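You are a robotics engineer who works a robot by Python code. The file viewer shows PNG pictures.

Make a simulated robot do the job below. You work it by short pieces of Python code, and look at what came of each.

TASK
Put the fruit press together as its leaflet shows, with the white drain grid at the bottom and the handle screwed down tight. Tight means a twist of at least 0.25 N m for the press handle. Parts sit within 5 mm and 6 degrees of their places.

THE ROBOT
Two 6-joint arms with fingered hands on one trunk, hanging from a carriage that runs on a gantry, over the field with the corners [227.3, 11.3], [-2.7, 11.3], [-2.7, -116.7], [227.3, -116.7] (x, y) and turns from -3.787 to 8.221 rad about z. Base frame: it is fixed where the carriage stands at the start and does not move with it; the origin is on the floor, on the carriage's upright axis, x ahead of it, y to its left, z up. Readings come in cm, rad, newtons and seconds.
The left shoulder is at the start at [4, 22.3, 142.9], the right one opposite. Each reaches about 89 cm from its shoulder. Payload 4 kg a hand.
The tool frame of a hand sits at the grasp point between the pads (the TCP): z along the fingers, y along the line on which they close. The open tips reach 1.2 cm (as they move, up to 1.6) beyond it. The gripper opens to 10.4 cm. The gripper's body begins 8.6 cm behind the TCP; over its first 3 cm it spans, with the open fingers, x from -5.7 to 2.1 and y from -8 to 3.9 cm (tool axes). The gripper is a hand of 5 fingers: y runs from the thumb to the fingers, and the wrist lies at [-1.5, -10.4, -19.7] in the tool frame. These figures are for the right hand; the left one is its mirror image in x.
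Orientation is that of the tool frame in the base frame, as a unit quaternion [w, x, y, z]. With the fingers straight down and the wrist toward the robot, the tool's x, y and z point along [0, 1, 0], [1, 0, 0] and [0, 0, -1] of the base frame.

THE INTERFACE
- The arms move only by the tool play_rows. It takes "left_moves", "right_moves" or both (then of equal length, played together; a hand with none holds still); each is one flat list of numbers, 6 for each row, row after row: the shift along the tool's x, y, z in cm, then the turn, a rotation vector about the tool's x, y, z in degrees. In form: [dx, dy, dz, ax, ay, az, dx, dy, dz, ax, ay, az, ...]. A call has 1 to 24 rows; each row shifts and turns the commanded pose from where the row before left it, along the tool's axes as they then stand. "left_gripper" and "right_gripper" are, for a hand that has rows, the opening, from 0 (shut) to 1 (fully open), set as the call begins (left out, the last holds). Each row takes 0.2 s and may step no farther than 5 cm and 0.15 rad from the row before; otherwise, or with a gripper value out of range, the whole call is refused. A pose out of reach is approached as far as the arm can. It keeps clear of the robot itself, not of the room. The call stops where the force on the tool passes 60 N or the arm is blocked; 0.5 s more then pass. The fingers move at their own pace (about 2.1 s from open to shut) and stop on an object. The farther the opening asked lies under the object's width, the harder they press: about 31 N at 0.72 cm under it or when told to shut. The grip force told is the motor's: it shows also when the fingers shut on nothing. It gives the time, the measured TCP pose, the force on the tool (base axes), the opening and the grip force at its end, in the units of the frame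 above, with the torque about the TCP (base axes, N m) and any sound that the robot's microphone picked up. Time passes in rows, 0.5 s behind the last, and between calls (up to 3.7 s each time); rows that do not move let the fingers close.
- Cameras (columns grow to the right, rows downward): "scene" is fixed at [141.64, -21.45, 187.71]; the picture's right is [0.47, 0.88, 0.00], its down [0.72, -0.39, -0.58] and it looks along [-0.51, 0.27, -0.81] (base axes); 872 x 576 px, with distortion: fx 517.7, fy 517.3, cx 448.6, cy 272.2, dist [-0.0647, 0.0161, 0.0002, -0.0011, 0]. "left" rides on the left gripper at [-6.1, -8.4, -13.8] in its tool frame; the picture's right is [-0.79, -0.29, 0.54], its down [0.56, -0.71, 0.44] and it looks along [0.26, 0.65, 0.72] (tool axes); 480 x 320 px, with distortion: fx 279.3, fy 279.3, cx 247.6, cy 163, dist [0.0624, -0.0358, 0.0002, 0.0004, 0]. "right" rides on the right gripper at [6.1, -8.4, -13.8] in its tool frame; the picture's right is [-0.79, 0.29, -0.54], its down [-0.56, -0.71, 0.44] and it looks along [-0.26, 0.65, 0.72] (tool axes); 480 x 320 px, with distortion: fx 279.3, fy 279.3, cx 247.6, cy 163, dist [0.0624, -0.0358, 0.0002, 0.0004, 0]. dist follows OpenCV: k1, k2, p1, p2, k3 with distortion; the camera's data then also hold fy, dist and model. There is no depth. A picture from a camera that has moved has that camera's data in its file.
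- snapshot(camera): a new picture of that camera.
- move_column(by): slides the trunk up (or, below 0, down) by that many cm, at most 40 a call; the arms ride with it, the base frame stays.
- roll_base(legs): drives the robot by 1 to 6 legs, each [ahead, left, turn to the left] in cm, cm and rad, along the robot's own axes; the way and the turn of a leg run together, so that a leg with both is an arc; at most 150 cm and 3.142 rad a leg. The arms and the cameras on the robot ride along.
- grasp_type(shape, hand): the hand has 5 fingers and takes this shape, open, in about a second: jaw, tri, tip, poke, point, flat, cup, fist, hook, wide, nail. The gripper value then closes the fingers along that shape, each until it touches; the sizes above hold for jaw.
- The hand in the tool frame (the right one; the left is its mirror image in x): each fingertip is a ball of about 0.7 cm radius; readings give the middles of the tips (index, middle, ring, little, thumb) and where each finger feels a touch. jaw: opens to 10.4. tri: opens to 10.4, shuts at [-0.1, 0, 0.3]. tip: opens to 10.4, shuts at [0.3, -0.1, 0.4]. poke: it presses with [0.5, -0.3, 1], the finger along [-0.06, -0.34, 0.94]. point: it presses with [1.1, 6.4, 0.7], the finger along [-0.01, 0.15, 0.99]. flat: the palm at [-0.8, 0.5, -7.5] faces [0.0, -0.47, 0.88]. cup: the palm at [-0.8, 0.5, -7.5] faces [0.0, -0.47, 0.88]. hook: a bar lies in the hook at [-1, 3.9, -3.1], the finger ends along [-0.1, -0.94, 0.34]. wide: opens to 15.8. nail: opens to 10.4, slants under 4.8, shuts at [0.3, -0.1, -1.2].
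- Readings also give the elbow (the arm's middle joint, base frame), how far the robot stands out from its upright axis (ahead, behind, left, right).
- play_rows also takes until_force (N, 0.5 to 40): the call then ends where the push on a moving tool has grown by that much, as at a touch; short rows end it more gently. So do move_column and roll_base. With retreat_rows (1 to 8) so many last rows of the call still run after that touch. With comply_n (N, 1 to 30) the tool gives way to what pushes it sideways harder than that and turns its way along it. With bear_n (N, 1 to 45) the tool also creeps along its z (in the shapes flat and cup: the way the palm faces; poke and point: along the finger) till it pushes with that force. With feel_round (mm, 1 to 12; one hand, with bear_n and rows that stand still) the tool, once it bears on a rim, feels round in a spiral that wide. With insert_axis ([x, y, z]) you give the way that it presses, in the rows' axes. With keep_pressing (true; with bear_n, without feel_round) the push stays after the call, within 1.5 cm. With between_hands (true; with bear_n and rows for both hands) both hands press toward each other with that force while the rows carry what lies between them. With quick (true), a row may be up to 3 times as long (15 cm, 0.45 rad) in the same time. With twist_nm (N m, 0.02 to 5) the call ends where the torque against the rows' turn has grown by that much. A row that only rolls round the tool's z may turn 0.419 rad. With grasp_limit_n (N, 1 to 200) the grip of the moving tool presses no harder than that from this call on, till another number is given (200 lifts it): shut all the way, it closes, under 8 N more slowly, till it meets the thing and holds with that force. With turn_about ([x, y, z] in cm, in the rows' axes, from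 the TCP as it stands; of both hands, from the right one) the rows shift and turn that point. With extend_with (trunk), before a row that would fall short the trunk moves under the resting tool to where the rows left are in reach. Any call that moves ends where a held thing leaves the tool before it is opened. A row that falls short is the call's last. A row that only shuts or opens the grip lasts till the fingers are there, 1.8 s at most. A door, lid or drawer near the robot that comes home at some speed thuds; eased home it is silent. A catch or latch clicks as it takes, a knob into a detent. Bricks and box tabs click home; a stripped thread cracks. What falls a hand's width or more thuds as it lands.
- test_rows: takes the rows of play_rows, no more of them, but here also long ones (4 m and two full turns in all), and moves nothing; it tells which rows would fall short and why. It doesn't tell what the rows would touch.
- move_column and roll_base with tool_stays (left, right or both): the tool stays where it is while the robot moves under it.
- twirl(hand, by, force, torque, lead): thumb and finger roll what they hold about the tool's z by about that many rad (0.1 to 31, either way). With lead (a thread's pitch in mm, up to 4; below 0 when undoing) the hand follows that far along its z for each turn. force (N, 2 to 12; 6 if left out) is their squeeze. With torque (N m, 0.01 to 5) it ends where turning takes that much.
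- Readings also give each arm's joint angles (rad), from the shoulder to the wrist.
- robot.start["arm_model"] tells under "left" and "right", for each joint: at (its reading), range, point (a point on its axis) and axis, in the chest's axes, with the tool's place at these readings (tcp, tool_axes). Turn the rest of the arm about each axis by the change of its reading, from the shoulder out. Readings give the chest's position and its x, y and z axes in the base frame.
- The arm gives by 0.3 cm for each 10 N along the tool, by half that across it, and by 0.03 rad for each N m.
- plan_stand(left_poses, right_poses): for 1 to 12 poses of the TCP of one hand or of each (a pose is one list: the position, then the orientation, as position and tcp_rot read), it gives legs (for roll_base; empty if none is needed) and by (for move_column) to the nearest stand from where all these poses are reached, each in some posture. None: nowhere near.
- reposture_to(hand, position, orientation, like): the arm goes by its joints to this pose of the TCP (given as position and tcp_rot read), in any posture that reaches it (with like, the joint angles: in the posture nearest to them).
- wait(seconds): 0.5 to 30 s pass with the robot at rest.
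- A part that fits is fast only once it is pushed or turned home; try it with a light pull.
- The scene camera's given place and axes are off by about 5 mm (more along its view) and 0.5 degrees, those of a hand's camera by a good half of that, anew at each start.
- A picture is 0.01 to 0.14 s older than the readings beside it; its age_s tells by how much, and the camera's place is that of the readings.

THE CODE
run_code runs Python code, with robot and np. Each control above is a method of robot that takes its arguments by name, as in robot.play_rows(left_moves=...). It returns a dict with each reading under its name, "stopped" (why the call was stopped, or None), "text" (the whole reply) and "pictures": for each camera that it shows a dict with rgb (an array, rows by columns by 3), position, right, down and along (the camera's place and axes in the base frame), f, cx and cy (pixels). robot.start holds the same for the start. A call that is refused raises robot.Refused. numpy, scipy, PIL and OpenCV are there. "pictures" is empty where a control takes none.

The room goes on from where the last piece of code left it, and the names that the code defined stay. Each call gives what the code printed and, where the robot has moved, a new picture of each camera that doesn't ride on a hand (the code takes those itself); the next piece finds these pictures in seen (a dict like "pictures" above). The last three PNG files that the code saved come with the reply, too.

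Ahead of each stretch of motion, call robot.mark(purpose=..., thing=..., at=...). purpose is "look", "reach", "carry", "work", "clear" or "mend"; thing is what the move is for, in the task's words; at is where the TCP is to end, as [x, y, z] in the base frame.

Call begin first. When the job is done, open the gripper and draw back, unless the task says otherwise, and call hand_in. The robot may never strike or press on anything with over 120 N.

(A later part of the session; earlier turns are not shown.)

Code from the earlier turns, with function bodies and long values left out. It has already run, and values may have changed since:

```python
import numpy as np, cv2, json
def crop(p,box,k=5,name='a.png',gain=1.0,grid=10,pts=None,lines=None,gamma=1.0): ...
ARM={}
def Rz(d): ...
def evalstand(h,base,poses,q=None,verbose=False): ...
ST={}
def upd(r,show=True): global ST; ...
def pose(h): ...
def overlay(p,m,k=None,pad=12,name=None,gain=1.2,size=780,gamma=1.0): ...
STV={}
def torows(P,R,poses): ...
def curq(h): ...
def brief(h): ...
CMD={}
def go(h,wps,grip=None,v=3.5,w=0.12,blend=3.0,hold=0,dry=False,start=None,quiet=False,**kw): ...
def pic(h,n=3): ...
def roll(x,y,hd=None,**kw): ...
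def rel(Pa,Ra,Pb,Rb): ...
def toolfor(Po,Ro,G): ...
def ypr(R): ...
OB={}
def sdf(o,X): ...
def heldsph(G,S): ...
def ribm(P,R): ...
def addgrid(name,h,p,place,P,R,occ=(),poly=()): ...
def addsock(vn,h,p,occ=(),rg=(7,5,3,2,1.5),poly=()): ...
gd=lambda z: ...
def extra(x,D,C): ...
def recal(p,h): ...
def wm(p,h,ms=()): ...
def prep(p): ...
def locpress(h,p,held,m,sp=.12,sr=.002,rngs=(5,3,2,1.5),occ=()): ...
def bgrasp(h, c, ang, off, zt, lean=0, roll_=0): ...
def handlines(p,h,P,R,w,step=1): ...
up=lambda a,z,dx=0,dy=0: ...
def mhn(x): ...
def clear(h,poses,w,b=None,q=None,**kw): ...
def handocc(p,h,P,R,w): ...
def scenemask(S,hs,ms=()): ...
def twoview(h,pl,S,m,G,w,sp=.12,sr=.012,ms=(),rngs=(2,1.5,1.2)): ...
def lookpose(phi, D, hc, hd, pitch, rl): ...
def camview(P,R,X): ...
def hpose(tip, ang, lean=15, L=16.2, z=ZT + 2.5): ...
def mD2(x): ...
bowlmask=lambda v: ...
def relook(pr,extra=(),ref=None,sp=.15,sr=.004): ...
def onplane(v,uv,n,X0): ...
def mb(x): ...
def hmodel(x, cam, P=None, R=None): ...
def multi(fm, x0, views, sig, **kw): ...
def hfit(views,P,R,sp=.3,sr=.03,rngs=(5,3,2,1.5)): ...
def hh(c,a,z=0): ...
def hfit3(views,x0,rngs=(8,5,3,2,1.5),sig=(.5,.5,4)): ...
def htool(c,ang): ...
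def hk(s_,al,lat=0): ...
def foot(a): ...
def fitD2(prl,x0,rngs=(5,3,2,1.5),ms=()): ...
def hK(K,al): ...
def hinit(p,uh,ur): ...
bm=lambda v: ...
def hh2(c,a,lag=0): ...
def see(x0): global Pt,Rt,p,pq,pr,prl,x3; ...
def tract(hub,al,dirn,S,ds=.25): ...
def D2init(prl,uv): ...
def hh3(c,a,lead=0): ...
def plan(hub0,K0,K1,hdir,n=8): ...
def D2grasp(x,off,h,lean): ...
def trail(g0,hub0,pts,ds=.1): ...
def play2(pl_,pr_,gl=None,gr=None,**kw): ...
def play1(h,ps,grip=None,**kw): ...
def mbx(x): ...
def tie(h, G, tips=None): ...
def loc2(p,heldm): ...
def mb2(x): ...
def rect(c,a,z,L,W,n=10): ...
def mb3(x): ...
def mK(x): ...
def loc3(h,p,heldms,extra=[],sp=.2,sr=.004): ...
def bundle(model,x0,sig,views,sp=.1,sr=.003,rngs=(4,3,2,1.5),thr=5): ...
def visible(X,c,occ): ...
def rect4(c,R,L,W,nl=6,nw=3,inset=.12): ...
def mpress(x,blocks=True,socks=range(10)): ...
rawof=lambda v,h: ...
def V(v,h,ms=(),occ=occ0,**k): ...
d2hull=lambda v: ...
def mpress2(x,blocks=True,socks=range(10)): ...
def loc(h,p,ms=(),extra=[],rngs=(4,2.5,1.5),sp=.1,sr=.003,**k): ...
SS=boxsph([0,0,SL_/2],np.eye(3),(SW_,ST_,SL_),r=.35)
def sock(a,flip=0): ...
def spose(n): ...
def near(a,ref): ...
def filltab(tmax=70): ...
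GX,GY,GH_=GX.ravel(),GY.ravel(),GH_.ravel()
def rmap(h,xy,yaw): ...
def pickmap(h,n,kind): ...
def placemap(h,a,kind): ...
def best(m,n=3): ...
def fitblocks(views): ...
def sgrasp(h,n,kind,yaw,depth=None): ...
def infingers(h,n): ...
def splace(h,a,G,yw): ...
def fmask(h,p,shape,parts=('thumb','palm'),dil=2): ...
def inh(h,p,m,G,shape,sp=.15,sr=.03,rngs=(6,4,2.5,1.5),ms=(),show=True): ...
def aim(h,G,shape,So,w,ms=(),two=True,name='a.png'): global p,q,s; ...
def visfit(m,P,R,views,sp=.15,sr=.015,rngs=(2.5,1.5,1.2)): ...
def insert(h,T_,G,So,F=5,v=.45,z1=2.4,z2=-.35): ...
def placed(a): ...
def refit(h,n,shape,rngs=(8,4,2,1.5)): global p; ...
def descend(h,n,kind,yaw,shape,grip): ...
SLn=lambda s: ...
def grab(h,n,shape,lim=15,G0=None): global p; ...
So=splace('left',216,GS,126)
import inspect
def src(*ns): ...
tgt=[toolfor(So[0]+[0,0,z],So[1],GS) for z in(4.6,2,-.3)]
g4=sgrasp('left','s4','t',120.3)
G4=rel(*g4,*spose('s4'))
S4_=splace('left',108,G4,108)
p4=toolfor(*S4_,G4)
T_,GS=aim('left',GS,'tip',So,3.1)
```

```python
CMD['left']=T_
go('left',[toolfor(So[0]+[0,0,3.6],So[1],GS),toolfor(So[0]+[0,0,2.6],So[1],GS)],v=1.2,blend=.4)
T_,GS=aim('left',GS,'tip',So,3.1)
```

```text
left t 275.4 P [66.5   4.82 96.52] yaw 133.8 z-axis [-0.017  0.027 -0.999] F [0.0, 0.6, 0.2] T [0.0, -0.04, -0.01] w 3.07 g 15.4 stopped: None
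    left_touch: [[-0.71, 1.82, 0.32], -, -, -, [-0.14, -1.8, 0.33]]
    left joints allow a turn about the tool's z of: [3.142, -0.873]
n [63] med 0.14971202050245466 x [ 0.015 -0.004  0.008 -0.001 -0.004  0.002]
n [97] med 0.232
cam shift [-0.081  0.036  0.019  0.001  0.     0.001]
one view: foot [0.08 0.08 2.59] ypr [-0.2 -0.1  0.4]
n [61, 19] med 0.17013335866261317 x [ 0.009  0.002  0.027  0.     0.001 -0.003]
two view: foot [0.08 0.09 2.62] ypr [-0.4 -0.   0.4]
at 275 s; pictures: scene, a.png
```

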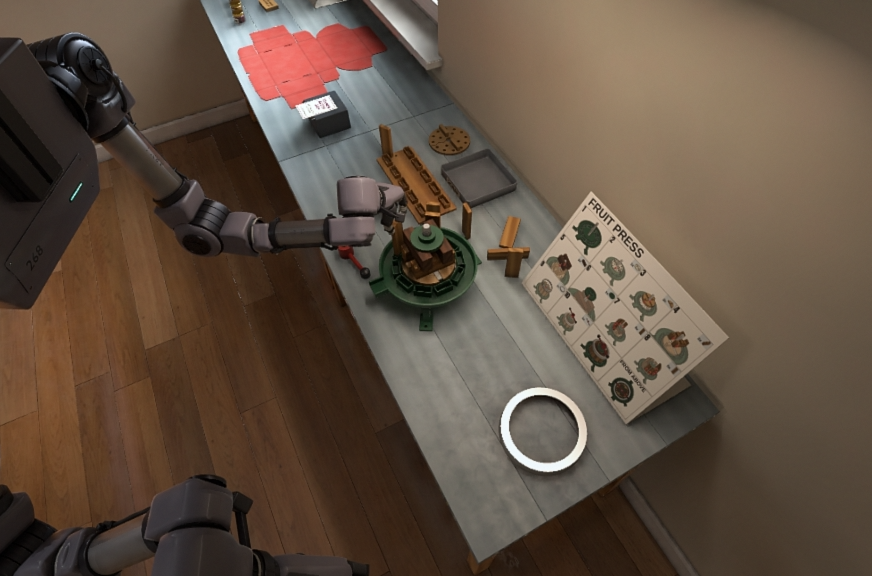

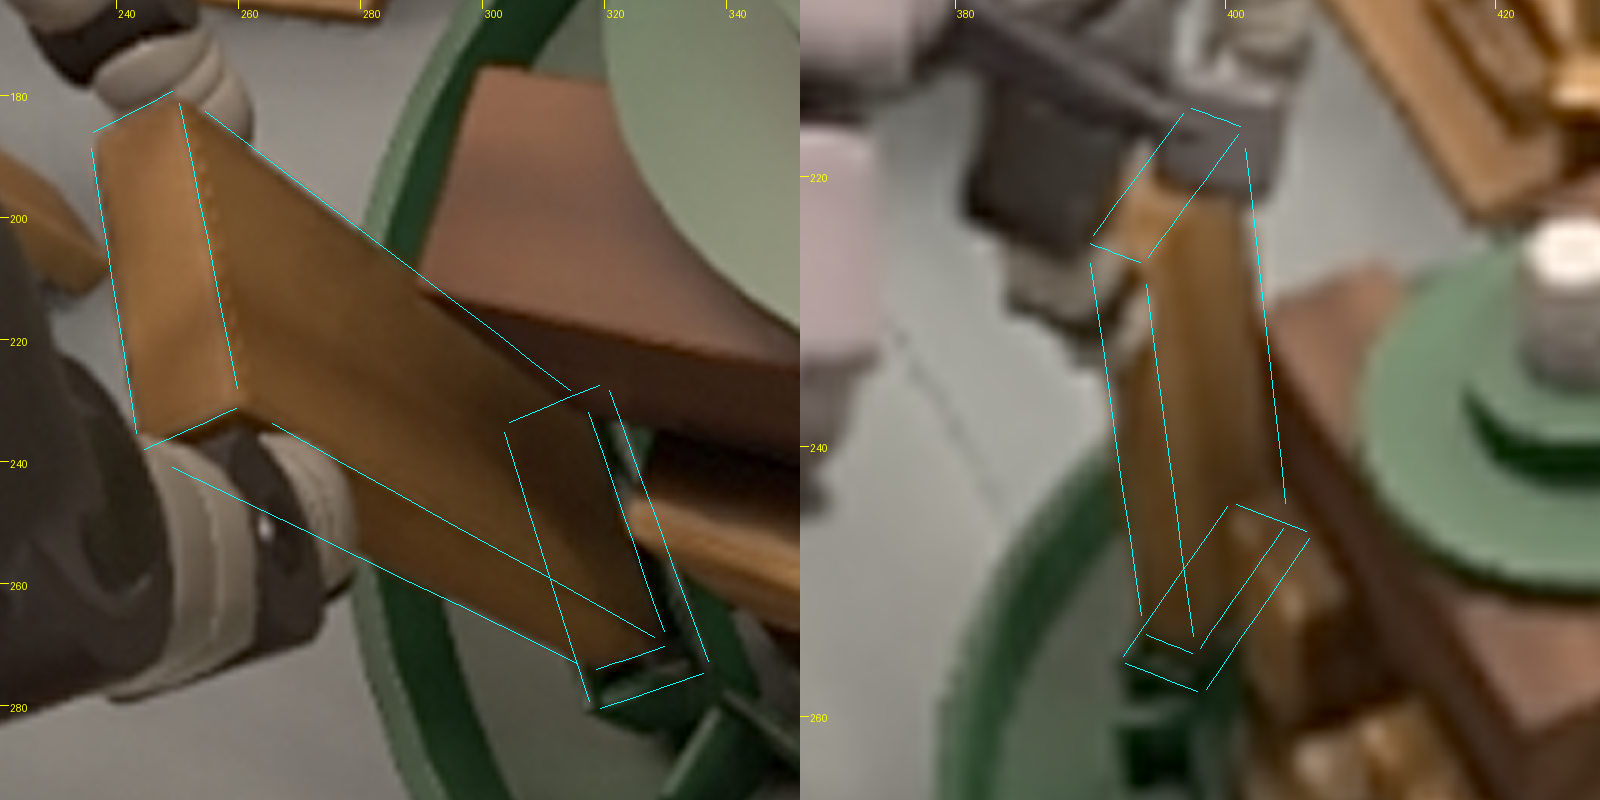

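```python
r=insert('left',T_,GS,So,z1=2.2)
T_,GS=aim('left',GS,'tip',So,3.1)
```

```text
left t 277.9 P [66.48  4.85 94.07] yaw 134.4 z-axis [-0.021  0.02  -1.   ] F [0.4, -0.3, 0.8] T [0.02, -0.04, -0.01] w 3.02 g 14.6 stopped: stopped in row 10 (left hand): the force on the tool changed by as much as was asked; the commanded pose now lies on the row's line, as far along as the tool got
    left_touch: [[-0.61, 1.72, 0.37], -, -, -, [-0.11, -1.76, 0.23]]
    left joints allow a turn about the tool's z of: [3.316, -1.222]
    stopped in row 10 (left hand): the force on the tool changed by as much as was asked; the commanded pose now lies on the row's line, as far along as the tool got
foot above floor by arm 0.17
[]
n [57] med 0.23660224873728652 x [-0.19   0.008 -0.209  0.015  0.021 -0.006]
n [78] med 0.253
cam shift [-0.012 -0.025  0.095  0.    -0.001  0.003]
one view: foot [-0.37 -0.26  0.06] ypr [-0.1  1.1 -0.5]
n [55, 18] med 0.2007008579224704 x [-0.     0.011 -0.007  0.001 -0.001 -0.003]
two view: foot [-0.38 -0.25  0.06] ypr [-0.2  1.1 -0.5]
at 278 s; pictures: scene, a.png
```

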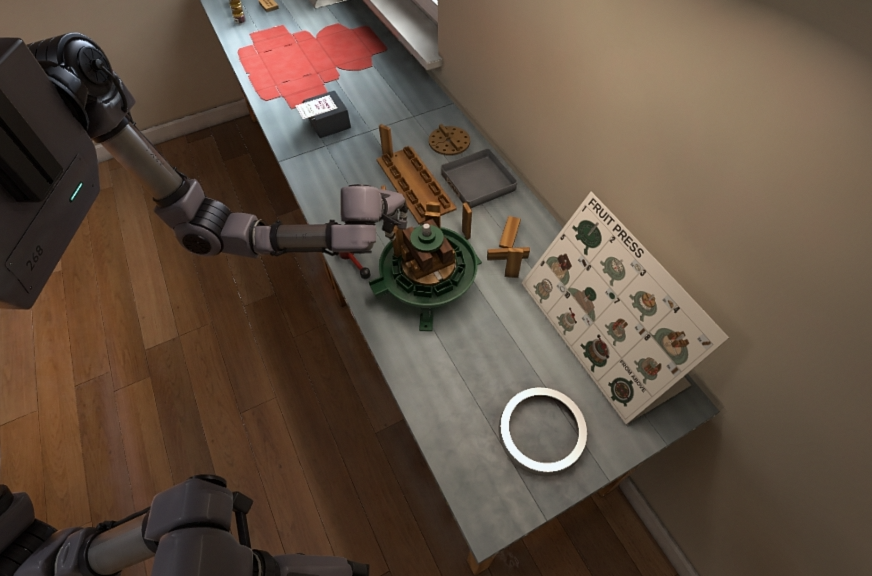

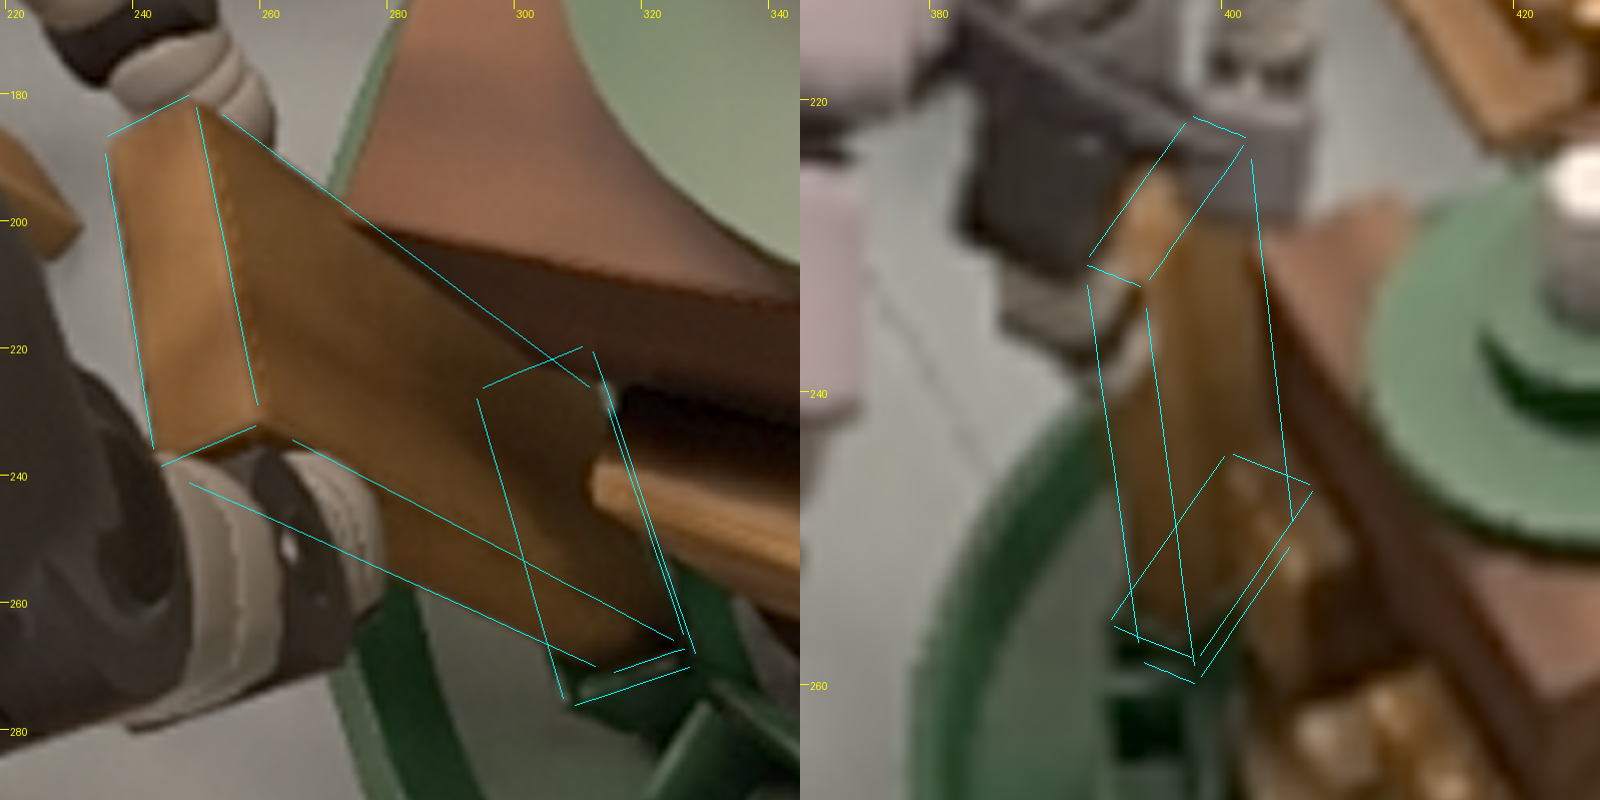

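```python
P0,R0=pose('left');CMD.clear()
robot.mark(purpose='clear',thing='stave 2 (left half)',at=[float(x) for x in P0+[0,0,4]])
go('left',[(P0+[0,0,.05],R0)],grip=.5,hold=3);placed(216)
g4=sgrasp('left','s4','t',120.3)
wp=[(P0+[0,0,5],R0),up(g4,8,8,-3),up(g4,3.5)]
ps=go('left',wp,dry=True,blend=2.5)
print(clear('left',ps,5.2,shape='tip')[:3]);print(clear('left',[ps[-1]],10.4,shape='tri')[:3]);print(clear('left',[up(g4,2),g4],3.6,shape='tri')[:3])
p=pic('left');crop(p,150,100,400,320,name='a.png') if 0 else None
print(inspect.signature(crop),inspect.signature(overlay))
```

```text
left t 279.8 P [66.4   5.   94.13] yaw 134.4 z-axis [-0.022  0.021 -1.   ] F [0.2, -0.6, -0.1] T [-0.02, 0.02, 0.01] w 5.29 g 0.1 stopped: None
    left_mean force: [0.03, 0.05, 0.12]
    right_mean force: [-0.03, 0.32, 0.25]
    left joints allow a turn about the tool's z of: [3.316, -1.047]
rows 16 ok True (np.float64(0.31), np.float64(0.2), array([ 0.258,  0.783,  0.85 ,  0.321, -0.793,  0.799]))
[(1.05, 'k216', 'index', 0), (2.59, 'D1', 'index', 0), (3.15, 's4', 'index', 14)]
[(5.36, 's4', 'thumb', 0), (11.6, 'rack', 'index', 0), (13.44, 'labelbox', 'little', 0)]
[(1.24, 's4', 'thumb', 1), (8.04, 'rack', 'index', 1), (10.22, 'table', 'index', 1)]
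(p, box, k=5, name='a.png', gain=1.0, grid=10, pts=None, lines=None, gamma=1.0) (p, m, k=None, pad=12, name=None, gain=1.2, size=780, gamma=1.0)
at 280 s; pictures: scene
```

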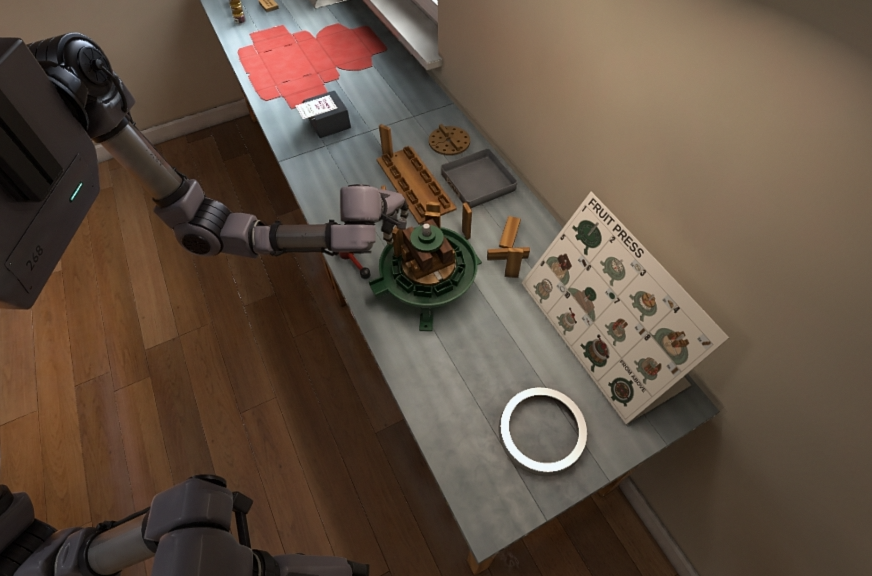

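```python
w0=(P0+[-2,-1,6],R0)
print(clear('left',[w0],10.4,shape='tri')[:3])
go('left',[(P0+[0,0,3.5],R0),w0],blend=1.2,quiet=True)
robot.mark(purpose='reach',thing='stave 3 (left half)',at=[float(x) for x in g4[0]])
upd(robot.grasp_type(shape='tri',hand='left'),False)
go('left',[up(g4,8,8,-3),up(g4,3.5)],grip=.35,blend=3)
d=refit('left','s4','tri');print(d,STV['s4'])
```

```text
[(5.6, 'k216', 'thumb', 0), (7.35, 'k144', 'index', 0), (7.47, 'D1', 'thumb', 0)]
left t 285.0 P [25.96 19.78 93.07] yaw 120.5 z-axis [-0.003  0.003 -1.   ] F [0.8, 0.1, 0.3] T [0.03, 0.01, -0.01] w 3.62 g 0.1 stopped: None
    left joints allow a turn about the tool's z of: [0.524, -0.698]
n [45] med 0.3481148816782127 x [25.907 19.551 29.283 79.03   3.421  1.081 10.761]
0.0765400331353498 [25.907 19.551 29.283 79.03   3.421  1.081 10.761]
at 285 s; pictures: scene, a.png
```

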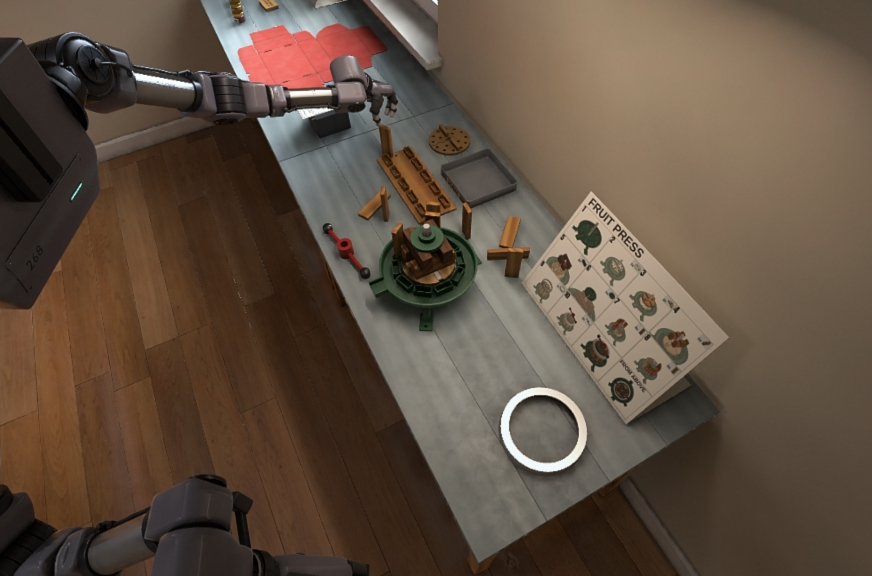

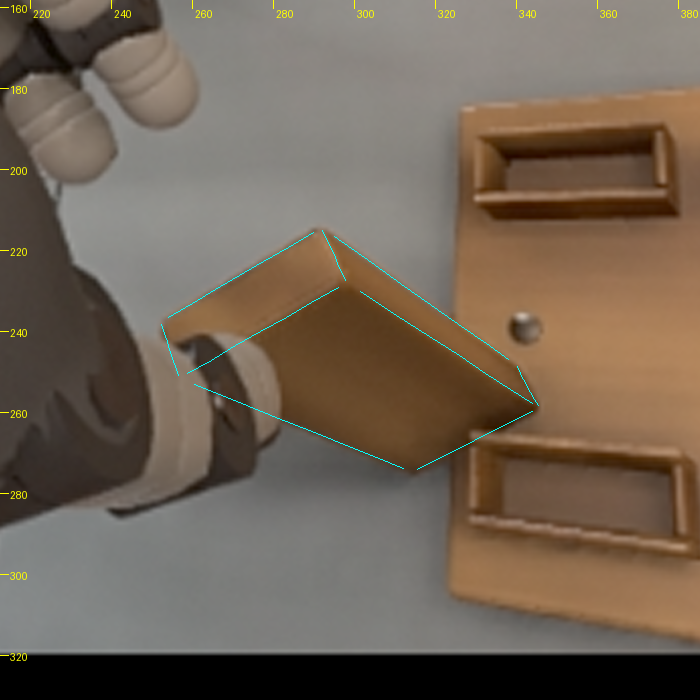

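```python
ok=descend('left','s4','t',120,'tri',None);print(ok)
```

```text
n [46] med 0.37619353515922294 x [25.901 19.553 29.429 79.03   3.421  1.081 10.761]
left t 286.2 P [26.05 19.76 89.51] yaw 119.2 z-axis [-0.001  0.002 -1.   ] F [-0.4, 0.1, 0.2] T [0.0, -0.01, 0.02] w 3.62 g 0.0 stopped: None
    left joints allow a turn about the tool's z of: [0.349, -0.349]
n [41] med 0.3053069058003379 x [25.931 19.645 29.121 79.031  3.42   1.081 10.761]
0.1 [[0.93, 2.63, 9.96], [-0.79, 2.55, 9.93], [0.15, -2.61, 10.06]]
True
at 286 s; pictures: scene, a.png
```

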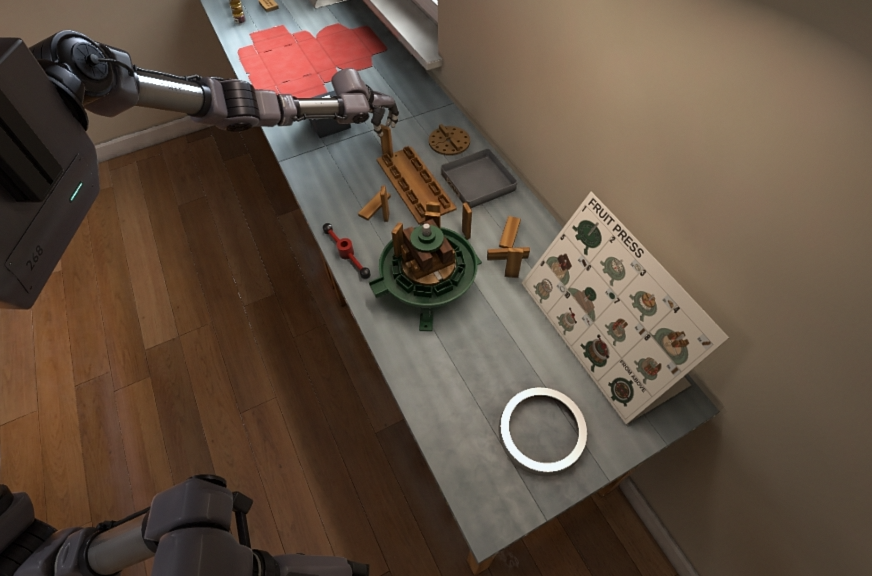

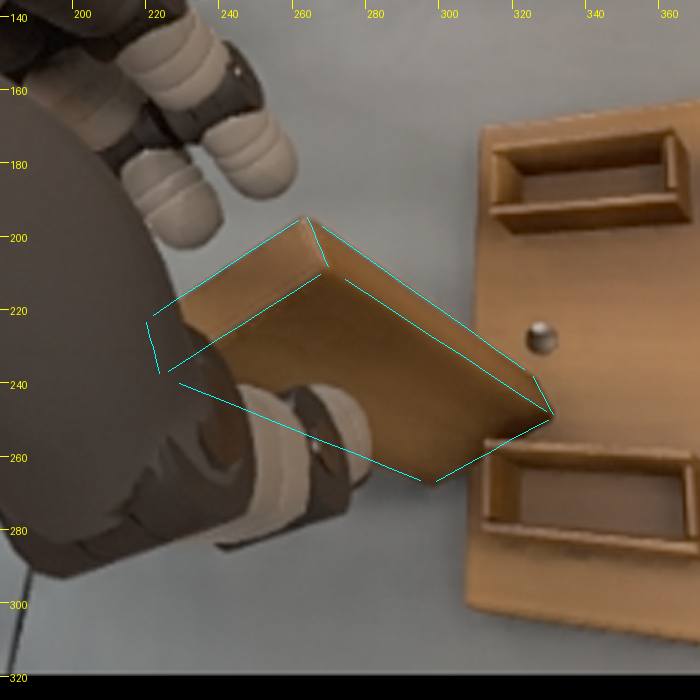

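```python
GS=grab('left','s4','tri');print(GS[0],ypr(GS[1]))
```

```text
left t 288.7 P [25.93 19.81 89.35] yaw 119.2 z-axis [-0.001  0.002 -1.   ] F [0.1, 0.4, -0.6] T [0.03, 0.01, 0.0] w 0.56 g 14.8 stopped: None
    left_mean force: [0.01, 0.06, 0.03]
    left_touch: [[-0.63, 0.53, 0.39], [1.03, 0.5, 0.38], -, -, [0.01, -0.82, 0.29]]
    right_mean force: [0.24, -0.01, 0.11]
    left joints allow a turn about the tool's z of: [0.349, -0.349]
n [50] med 0.23196428650751022 x [ 0.142 -0.099  0.136 -0.007 -0.004  0.015]
n [52] med 0.14431427454345053 x [ 0.017 -0.013  0.034  0.     0.    -0.002]
[26.134 19.457 79.2  ] [29.827 -0.005 -0.474]
[ 0.162 -0.245 10.089] [179.495   0.04  179.347]
at 289 s; pictures: scene, b.png
```

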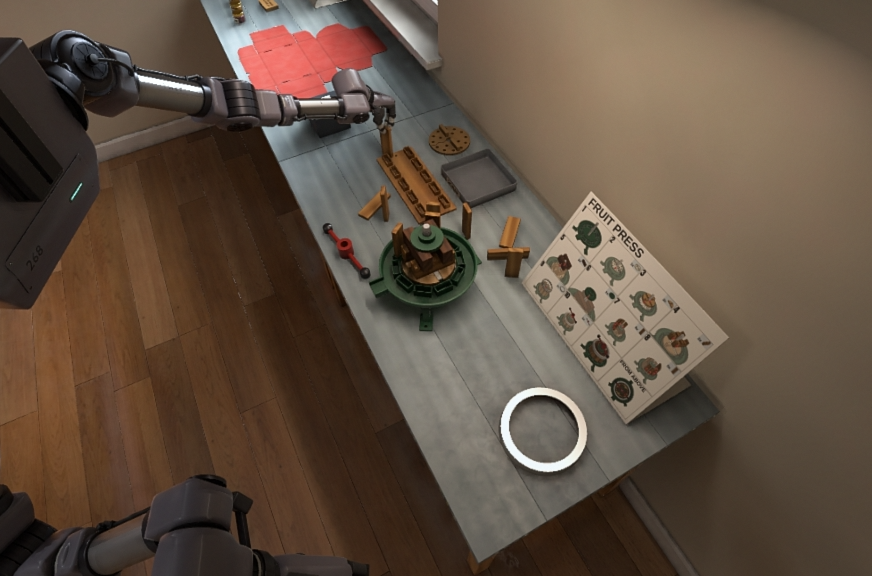

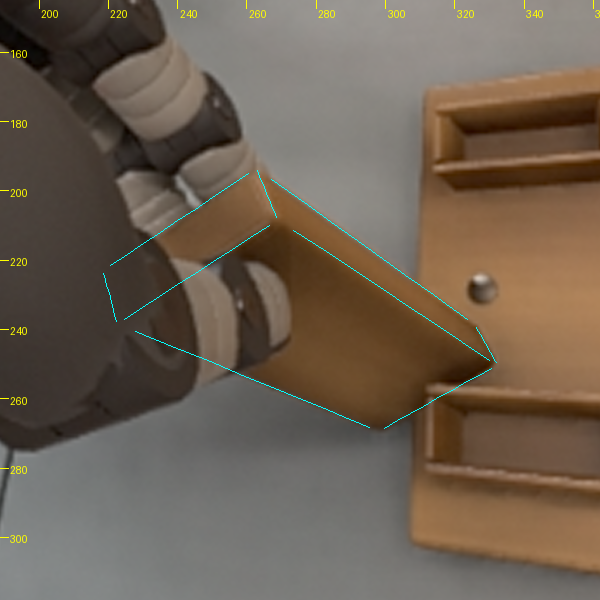

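```python
So=splace('left',108,GS,108);Tp=toolfor(*So,GS);P0,R0=pose('left')
rad=Rz(108)[:,0]
wp=[(P0+[0,0,4],R0),(np.array([44,20.5,101.5]),R0),(np.r_[Tp[0][:2]+2.5*rad[:2]+[-3,0],101.5],Tp[1]),(Tp[0]+.5*rad+[0,0,5.0],Tp[1]),(Tp[0]+[0,0,2.9],Tp[1])]
ps=go('left',wp,dry=True,blend=1.5,v=3.2)
print(clear('left',ps[2:],.6,shape='tri',extra=heldsph(GS,SS))[:4])
print(clear('left',[Tp],.6,shape='tri')[:3],clear('left',[Tp],2.2,shape='tri')[:3])
print(robot.test_rows(left_moves=torows(P0,R0,ps[:24]))['text'][:200])
```

```text
rows 19 ok True (np.float64(0.43), np.float64(0.17), array([ 0.53 ,  0.03 ,  1.107, -0.476, -1.201,  0.903]))
[(1.02, 'plates', 'held', 16), (1.1, 'sockets', 'held', 16), (1.3, 'L1', 'held', 16), (1.39, 'k144', 'held', 16)]
[(1.23, 'D2', 'thumb', 0), (1.25, 'disc', 'thumb', 0), (1.73, 'spindle', 'thumb', 0)] [(0.53, 'D2', 'thumb', 0), (0.63, 'disc', 'thumb', 0), (1.6, 'spindle', 'thumb', 0)]
every row is in reach
left fingertips at the last pose, as now bent (base frame): [[71.3, 18.8, 96.7], [69.8, 18.3, 96.7], [68.7, 16.3, 103.5], [67.2, 15.6, 104.1], [71.4, 16.5, 96.7]]
at 289 s; pictures: scene
```

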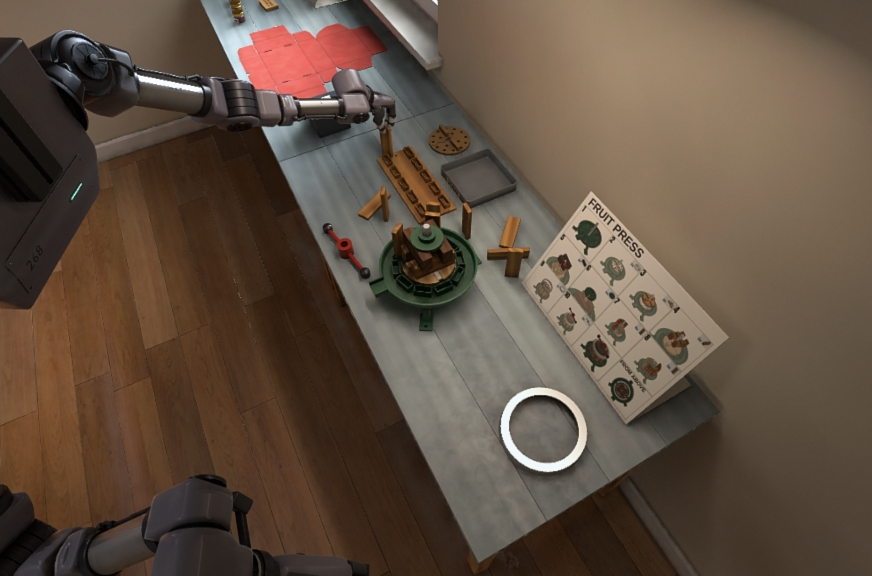

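```python
robot.mark(purpose='carry',thing='stave 3 (left half)',at=[float(x) for x in Tp[0]])
go('left',wp,blend=1.5,v=3.2)
T_,GS=aim('left',GS,'tri',So,.6)
```

```text
left t 293.0 P [71.03 17.57 97.  ] yaw 107.6 z-axis [-0.007  0.017 -1.   ] F [-0.5, 0.5, 0.0] T [-0.02, 0.02, -0.04] w 0.52 g 15.2 stopped: None
    left_touch: [[-0.53, 0.4, 0.37], [1.0, 0.4, 0.39], -, -, [0.05, -0.72, 0.33]]
    left joints allow a turn about the tool's z of: [1.92, -0.873]
n [50] med 0.2131000203736873 x [ 0.029  0.014 -0.025 -0.023 -0.007  0.011]
n [90] med 0.268
cam shift [ 0.022  0.116 -0.077 -0.003  0.001  0.005]
one view: foot [ 0.17 -0.15  2.69] ypr [ 1.   0.1 -1.2]
n [51, 30] med 0.2015734478135776 x [ 0.025 -0.025  0.084  0.001  0.001 -0.005]
two view: foot [ 0.18 -0.19  2.78] ypr [ 0.7  0.2 -1.1]
at 293 s; pictures: scene, a.png
```

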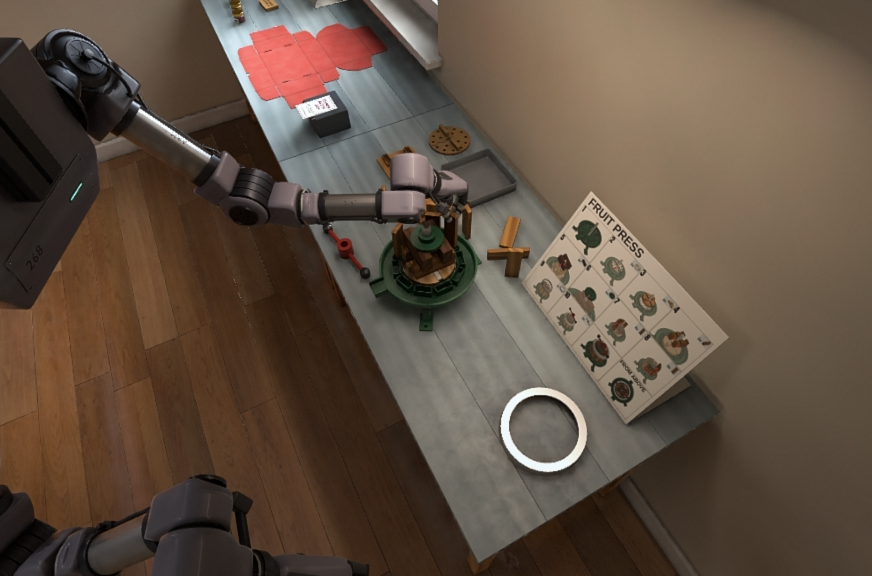

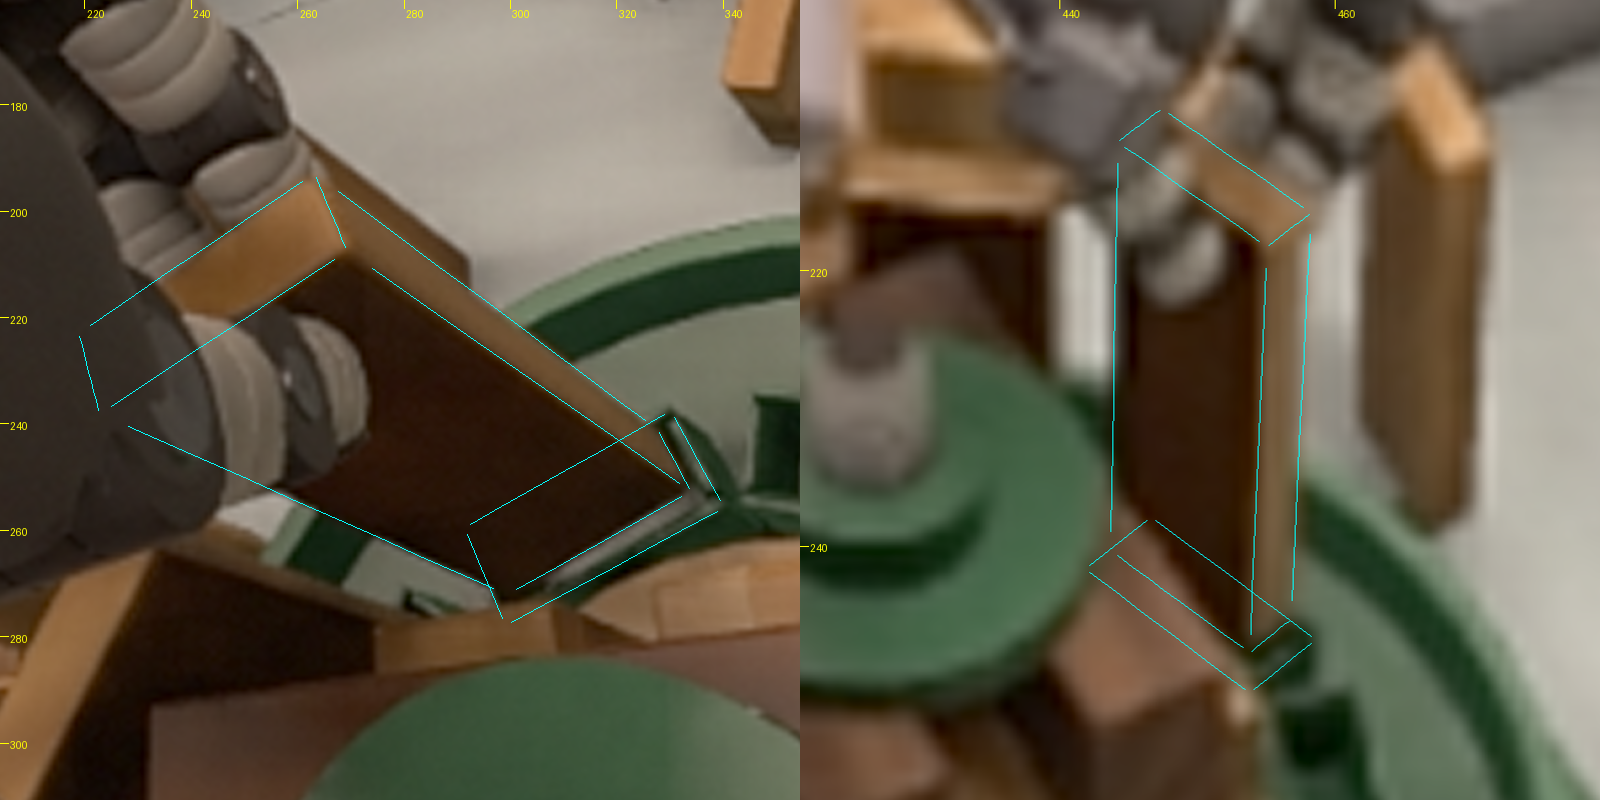

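```python
r=insert('left',T_,GS,So,z1=2.3)
T_,GS2=aim('left',GS,'tri',So,.6)
```

```text
left t 295.6 P [70.71 17.61 94.41] yaw 106.8 z-axis [-0.008  0.027 -1.   ] F [0.6, -0.1, 0.4] T [0.01, 0.0, -0.04] w 0.52 g 15.4 stopped: stopped in row 10 (left hand): the force on the tool changed by as much as was asked; the commanded pose now lies on the row's line, as far along as the tool got
    left_touch: [[-0.59, 0.53, 0.44], [0.99, 0.45, 0.42], -, -, [0.03, -0.7, 0.33]]
    left joints allow a turn about the tool's z of: [1.92, -0.873]
    stopped in row 10 (left hand): the force on the tool changed by as much as was asked; the commanded pose now lies on the row's line, as far along as the tool got
foot above floor by arm 0.19
[]
n [48] med 0.2591433315269341 x [ 0.193 -0.139  0.455  0.009 -0.014 -0.031]
n [78] med 0.233
cam shift [ 0.068  0.08   0.059 -0.003  0.004  0.003]
one view: foot [ 0.16 -0.14  0.71] ypr [-2.  -0.6 -0.2]
n [45, 23] med 0.2209083544034905 x [ 0.029 -0.004  0.081  0.004  0.001 -0.003]
two view: foot [ 0.18 -0.15  0.79] ypr [-2.2 -0.6  0.1]
at 296 s; pictures: scene, a.png
```

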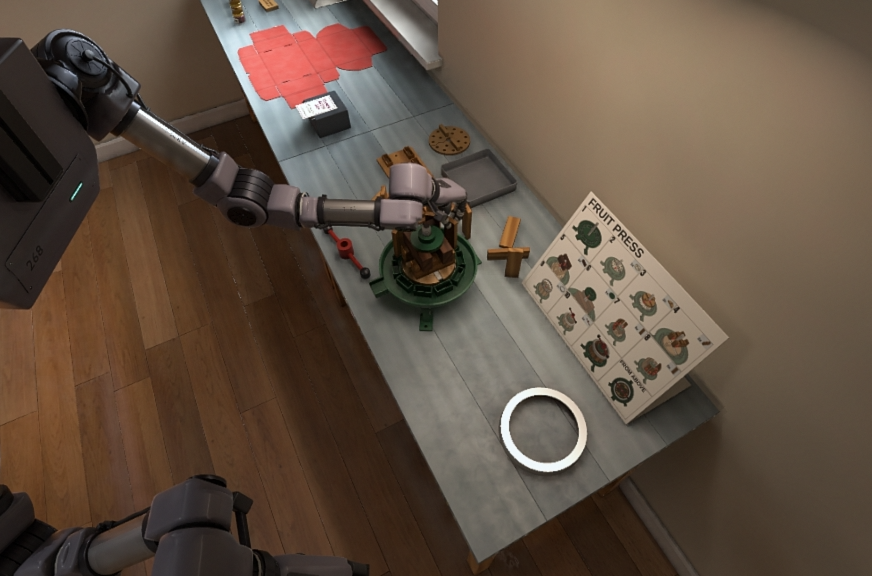

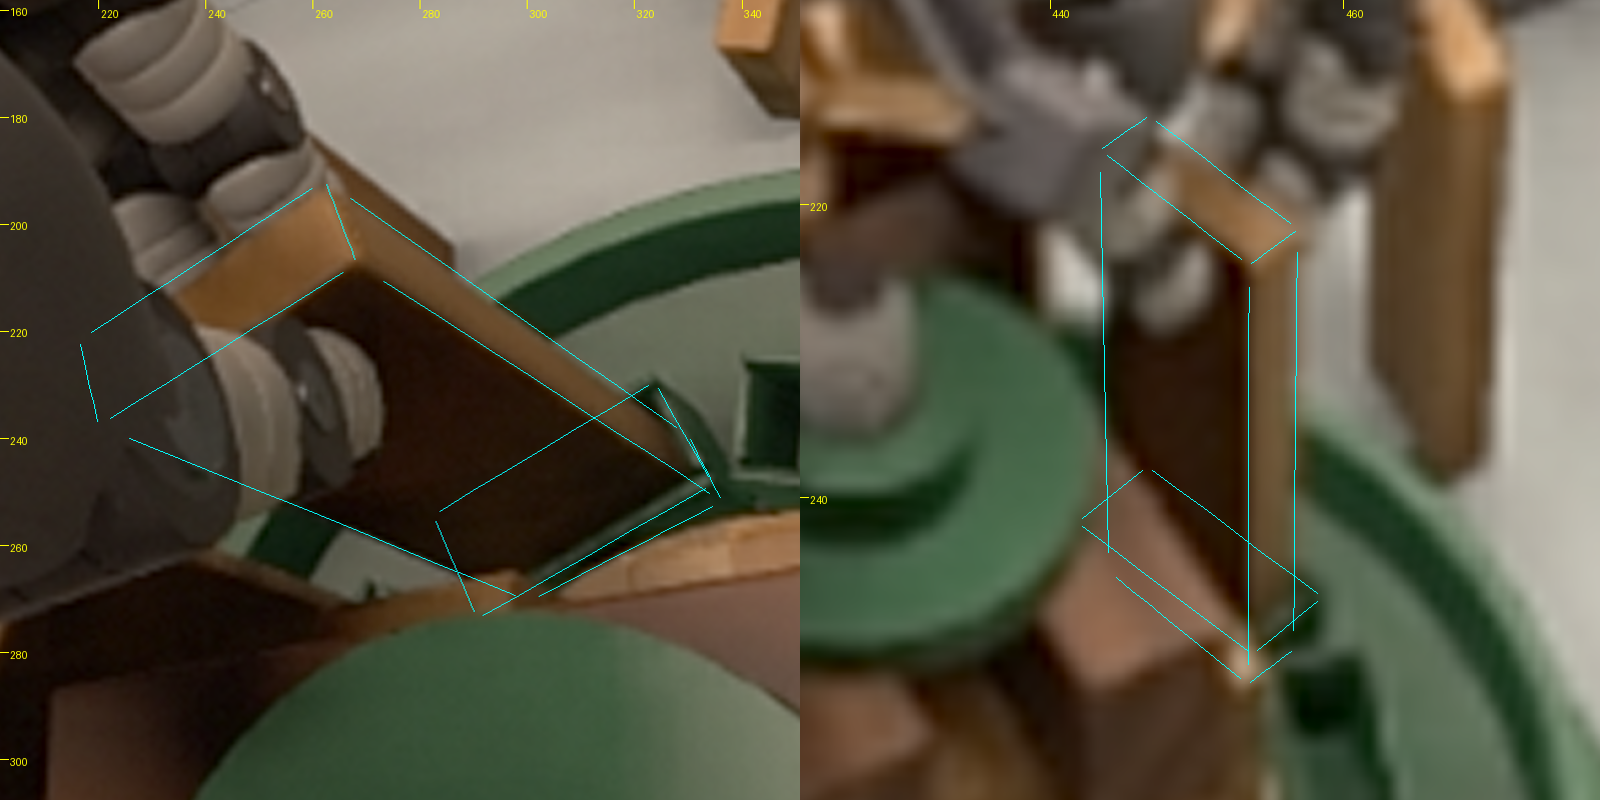

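```python
print(np.unique(GX),np.unique(GY),np.unique(GH_))
for h in('left','right'):
    for a in(252,180,288,0,72):
        m=rmap(h,sock(a)[0],a);print(h,a,'thumb in',best(m,3),int((m>.25).sum()))
for n,a in(('s7',252),('s3',180),('s7',180),('s3',252),('s2',180),('s2',252)):
    m=np.minimum(pickmap('right',n,'t'),rmap('right',sock(a)[0],a));print(n,a,best(m,4))
m=np.minimum.reduce([pickmap('right','s7','t'),pickmap('right','s3','t'),rmap('right',sock(252)[0],252),rmap('right',sock(180)[0],180)]);print(best(m,8))
print(ARM['right']['lim'].T)
```

```text
[ 10.  13.  16.  19.  22.  25.  28.  31.  34.  37.  40.  43.  46.  49.  52.  55.  58.  61.  64.  67.  70.  73.  76.  79.  82.  85.  88.  91.  94.  97. 100. 103. 106.
 109. 112. 115. 118. 121. 124. 127. 130.] [-58. -55. -52. -49. -46. -43. -40. -37. -34. -31. -28. -25. -22.] [ 50.  55.  60.  65.  70.  75.  80.  85.  90.  95. 100. 105. 110. 115. 120. 125. 130. 135. 140. 145. 150. 155.]
left 252 thumb in [(0.01, np.float64(127.0), np.float64(-22.0), np.float64(135.0)), (0.01, np.float64(124.0), np.float64(-22.0), np.float64(135.0)), (0.01, np.float64(130.0), np.float64(-22.0), np.float64(135.0))] 0
left 180 thumb in [(0.5, np.float64(130.0), np.float64(-22.0), np.float64(115.0)), (0.49, np.float64(130.0), np.float64(-31.0), np.float64(105.0)), (0.49, np.float64(130.0), np.float64(-25.0), np.float64(115.0))] 308
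left 288 thumb in [(0.0, np.float64(10.0), np.float64(-58.0), np.float64(50.0)), (0.0, np.float64(10.0), np.float64(-58.0), np.float64(55.0)), (0.0, np.float64(10.0), np.float64(-58.0), np.float64(60.0))] 0
left 0 thumb in [(0.64, np.float64(94.0), np.float64(-49.0), np.float64(60.0)), (0.63, np.float64(85.0), np.float64(-55.0), np.float64(50.0)), (0.63, np.float64(91.0), np.float64(-52.0), np.float64(55.0))] 569
left 72 thumb in [(0.81, np.float64(88.0), np.float64(-55.0), np.float64(55.0)), (0.79, np.float64(82.0), np.float64(-55.0), np.float64(50.0)), (0.79, np.float64(103.0), np.float64(-49.0), np.float64(70.0))] 1179
right 252 thumb in [(0.35, np.float64(85.0), np.float64(-43.0), np.float64(155.0)), (0.35, np.float64(79.0), np.float64(-49.0), np.float64(150.0)), (0.34, np.float64(85.0), np.float64(-46.0), np.float64(155.0))] 37
right 180 thumb in [(0.76, np.float64(94.0), np.float64(-52.0), np.float64(155.0)), (0.71, np.float64(73.0), np.float64(-55.0), np.float64(140.0)), (0.71, np.float64(79.0), np.float64(-55.0), np.float64(145.0))] 1025
right 288 thumb in [(0.0, np.float64(10.0), np.float64(-58.0), np.float64(50.0)), (0.0, np.float64(10.0), np.float64(-58.0), np.float64(55.0)), (0.0, np.float64(10.0), np.float64(-58.0), np.float64(60.0))] 0
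right 0 thumb in [(0.55, np.float64(10.0), np.float64(-25.0), np.float64(85.0)), (0.54, np.float64(10.0), np.float64(-28.0), np.float64(85.0)), (0.53, np.float64(10.0), np.float64(-25.0), np.float64(80.0))] 363
right 72 thumb in [(0.79, np.float64(25.0), np.float64(-34.0), np.float64(90.0)), (0.79, np.float64(28.0), np.float64(-40.0), np.float64(95.0)), (0.78, np.float64(16.0), np.float64(-22.0), np.float64(75.0))] 1644
s7 252 [(0.31, np.float64(73.0), np.float64(-58.0), np.float64(150.0)), (0.31, np.float64(76.0), np.float64(-55.0), np.float64(150.0)), (0.3, np.float64(79.0), np.float64(-58.0), np.float64(155.0)), (0.28, np.float64(79.0), np.float64(-55.0), np.float64(155.0))]
s3 180 [(0.68, np.float64(82.0), np.float64(-52.0), np.float64(145.0)), (0.68, np.float64(76.0), np.float64(-52.0), np.float64(140.0)), (0.66, np.float64(91.0), np.float64(-49.0), np.float64(155.0)), (0.66, np.float64(85.0), np.float64(-52.0), np.float64(150.0))]
s7 180 [(0.4, np.float64(40.0), np.float64(-52.0), np.float64(120.0)), (0.4, np.float64(31.0), np.float64(-46.0), np.float64(110.0)), (0.4, np.float64(55.0), np.float64(-58.0), np.float64(130.0)), (0.4, np.float64(34.0), np.float64(-49.0), np.float64(115.0))]
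s3 252 [(0.35, np.float64(85.0), np.float64(-43.0), np.float64(155.0)), (0.35, np.float64(79.0), np.float64(-49.0), np.float64(150.0)), (0.34, np.float64(85.0), np.float64(-46.0), np.float64(155.0)), (0.33, np.float64(82.0), np.float64(-52.0), np.float64(155.0))]
s2 180 [(0.65, np.float64(52.0), np.float64(-49.0), np.float64(120.0)), (0.63, np.float64(58.0), np.float64(-49.0), np.float64(125.0)), (0.6, np.float64(49.0), np.float64(-49.0), np.float64(120.0)), (0.6, np.float64(61.0), np.float64(-52.0), np.float64(130.0))]
s2 252 [(0.35, np.float64(85.0), np.float64(-43.0), np.float64(155.0)), (0.35, np.float64(79.0), np.float64(-49.0), np.float64(150.0)), (0.34, np.float64(85.0), np.float64(-46.0), np.float64(155.0)), (0.33, np.float64(82.0), np.float64(-52.0), np.float64(155.0))]
[(0.27, np.float64(73.0), np.float64(-52.0), np.float64(145.0)), (0.26, np.float64(76.0), np.float64(-55.0), np.float64(150.0)), (0.26, np.float64(76.0), np.float64(-58.0), np.float64(150.0)), (0.26, np.float64(79.0), np.float64(-49.0), np.float64(150.0)), (0.26, np.float64(79.0), np.float64(-52.0), np.float64(150.0)), (0.26, np.float64(73.0), np.float64(-49.0), np.float64(145.0)), (0.25, np.float64(70.0), np.float64(-55.0), np.float64(145.0)), (0.25, np.float64(76.0), np.float64(-49.0), np.float64(145.0))]
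[[-1.152 -0.401  0.035 -2.862 -2.007 -3.002]
 [ 2.967  2.566  2.513  2.862  2.007  3.002]]
at 296 s; pictures: none, as the robot has not moved
```

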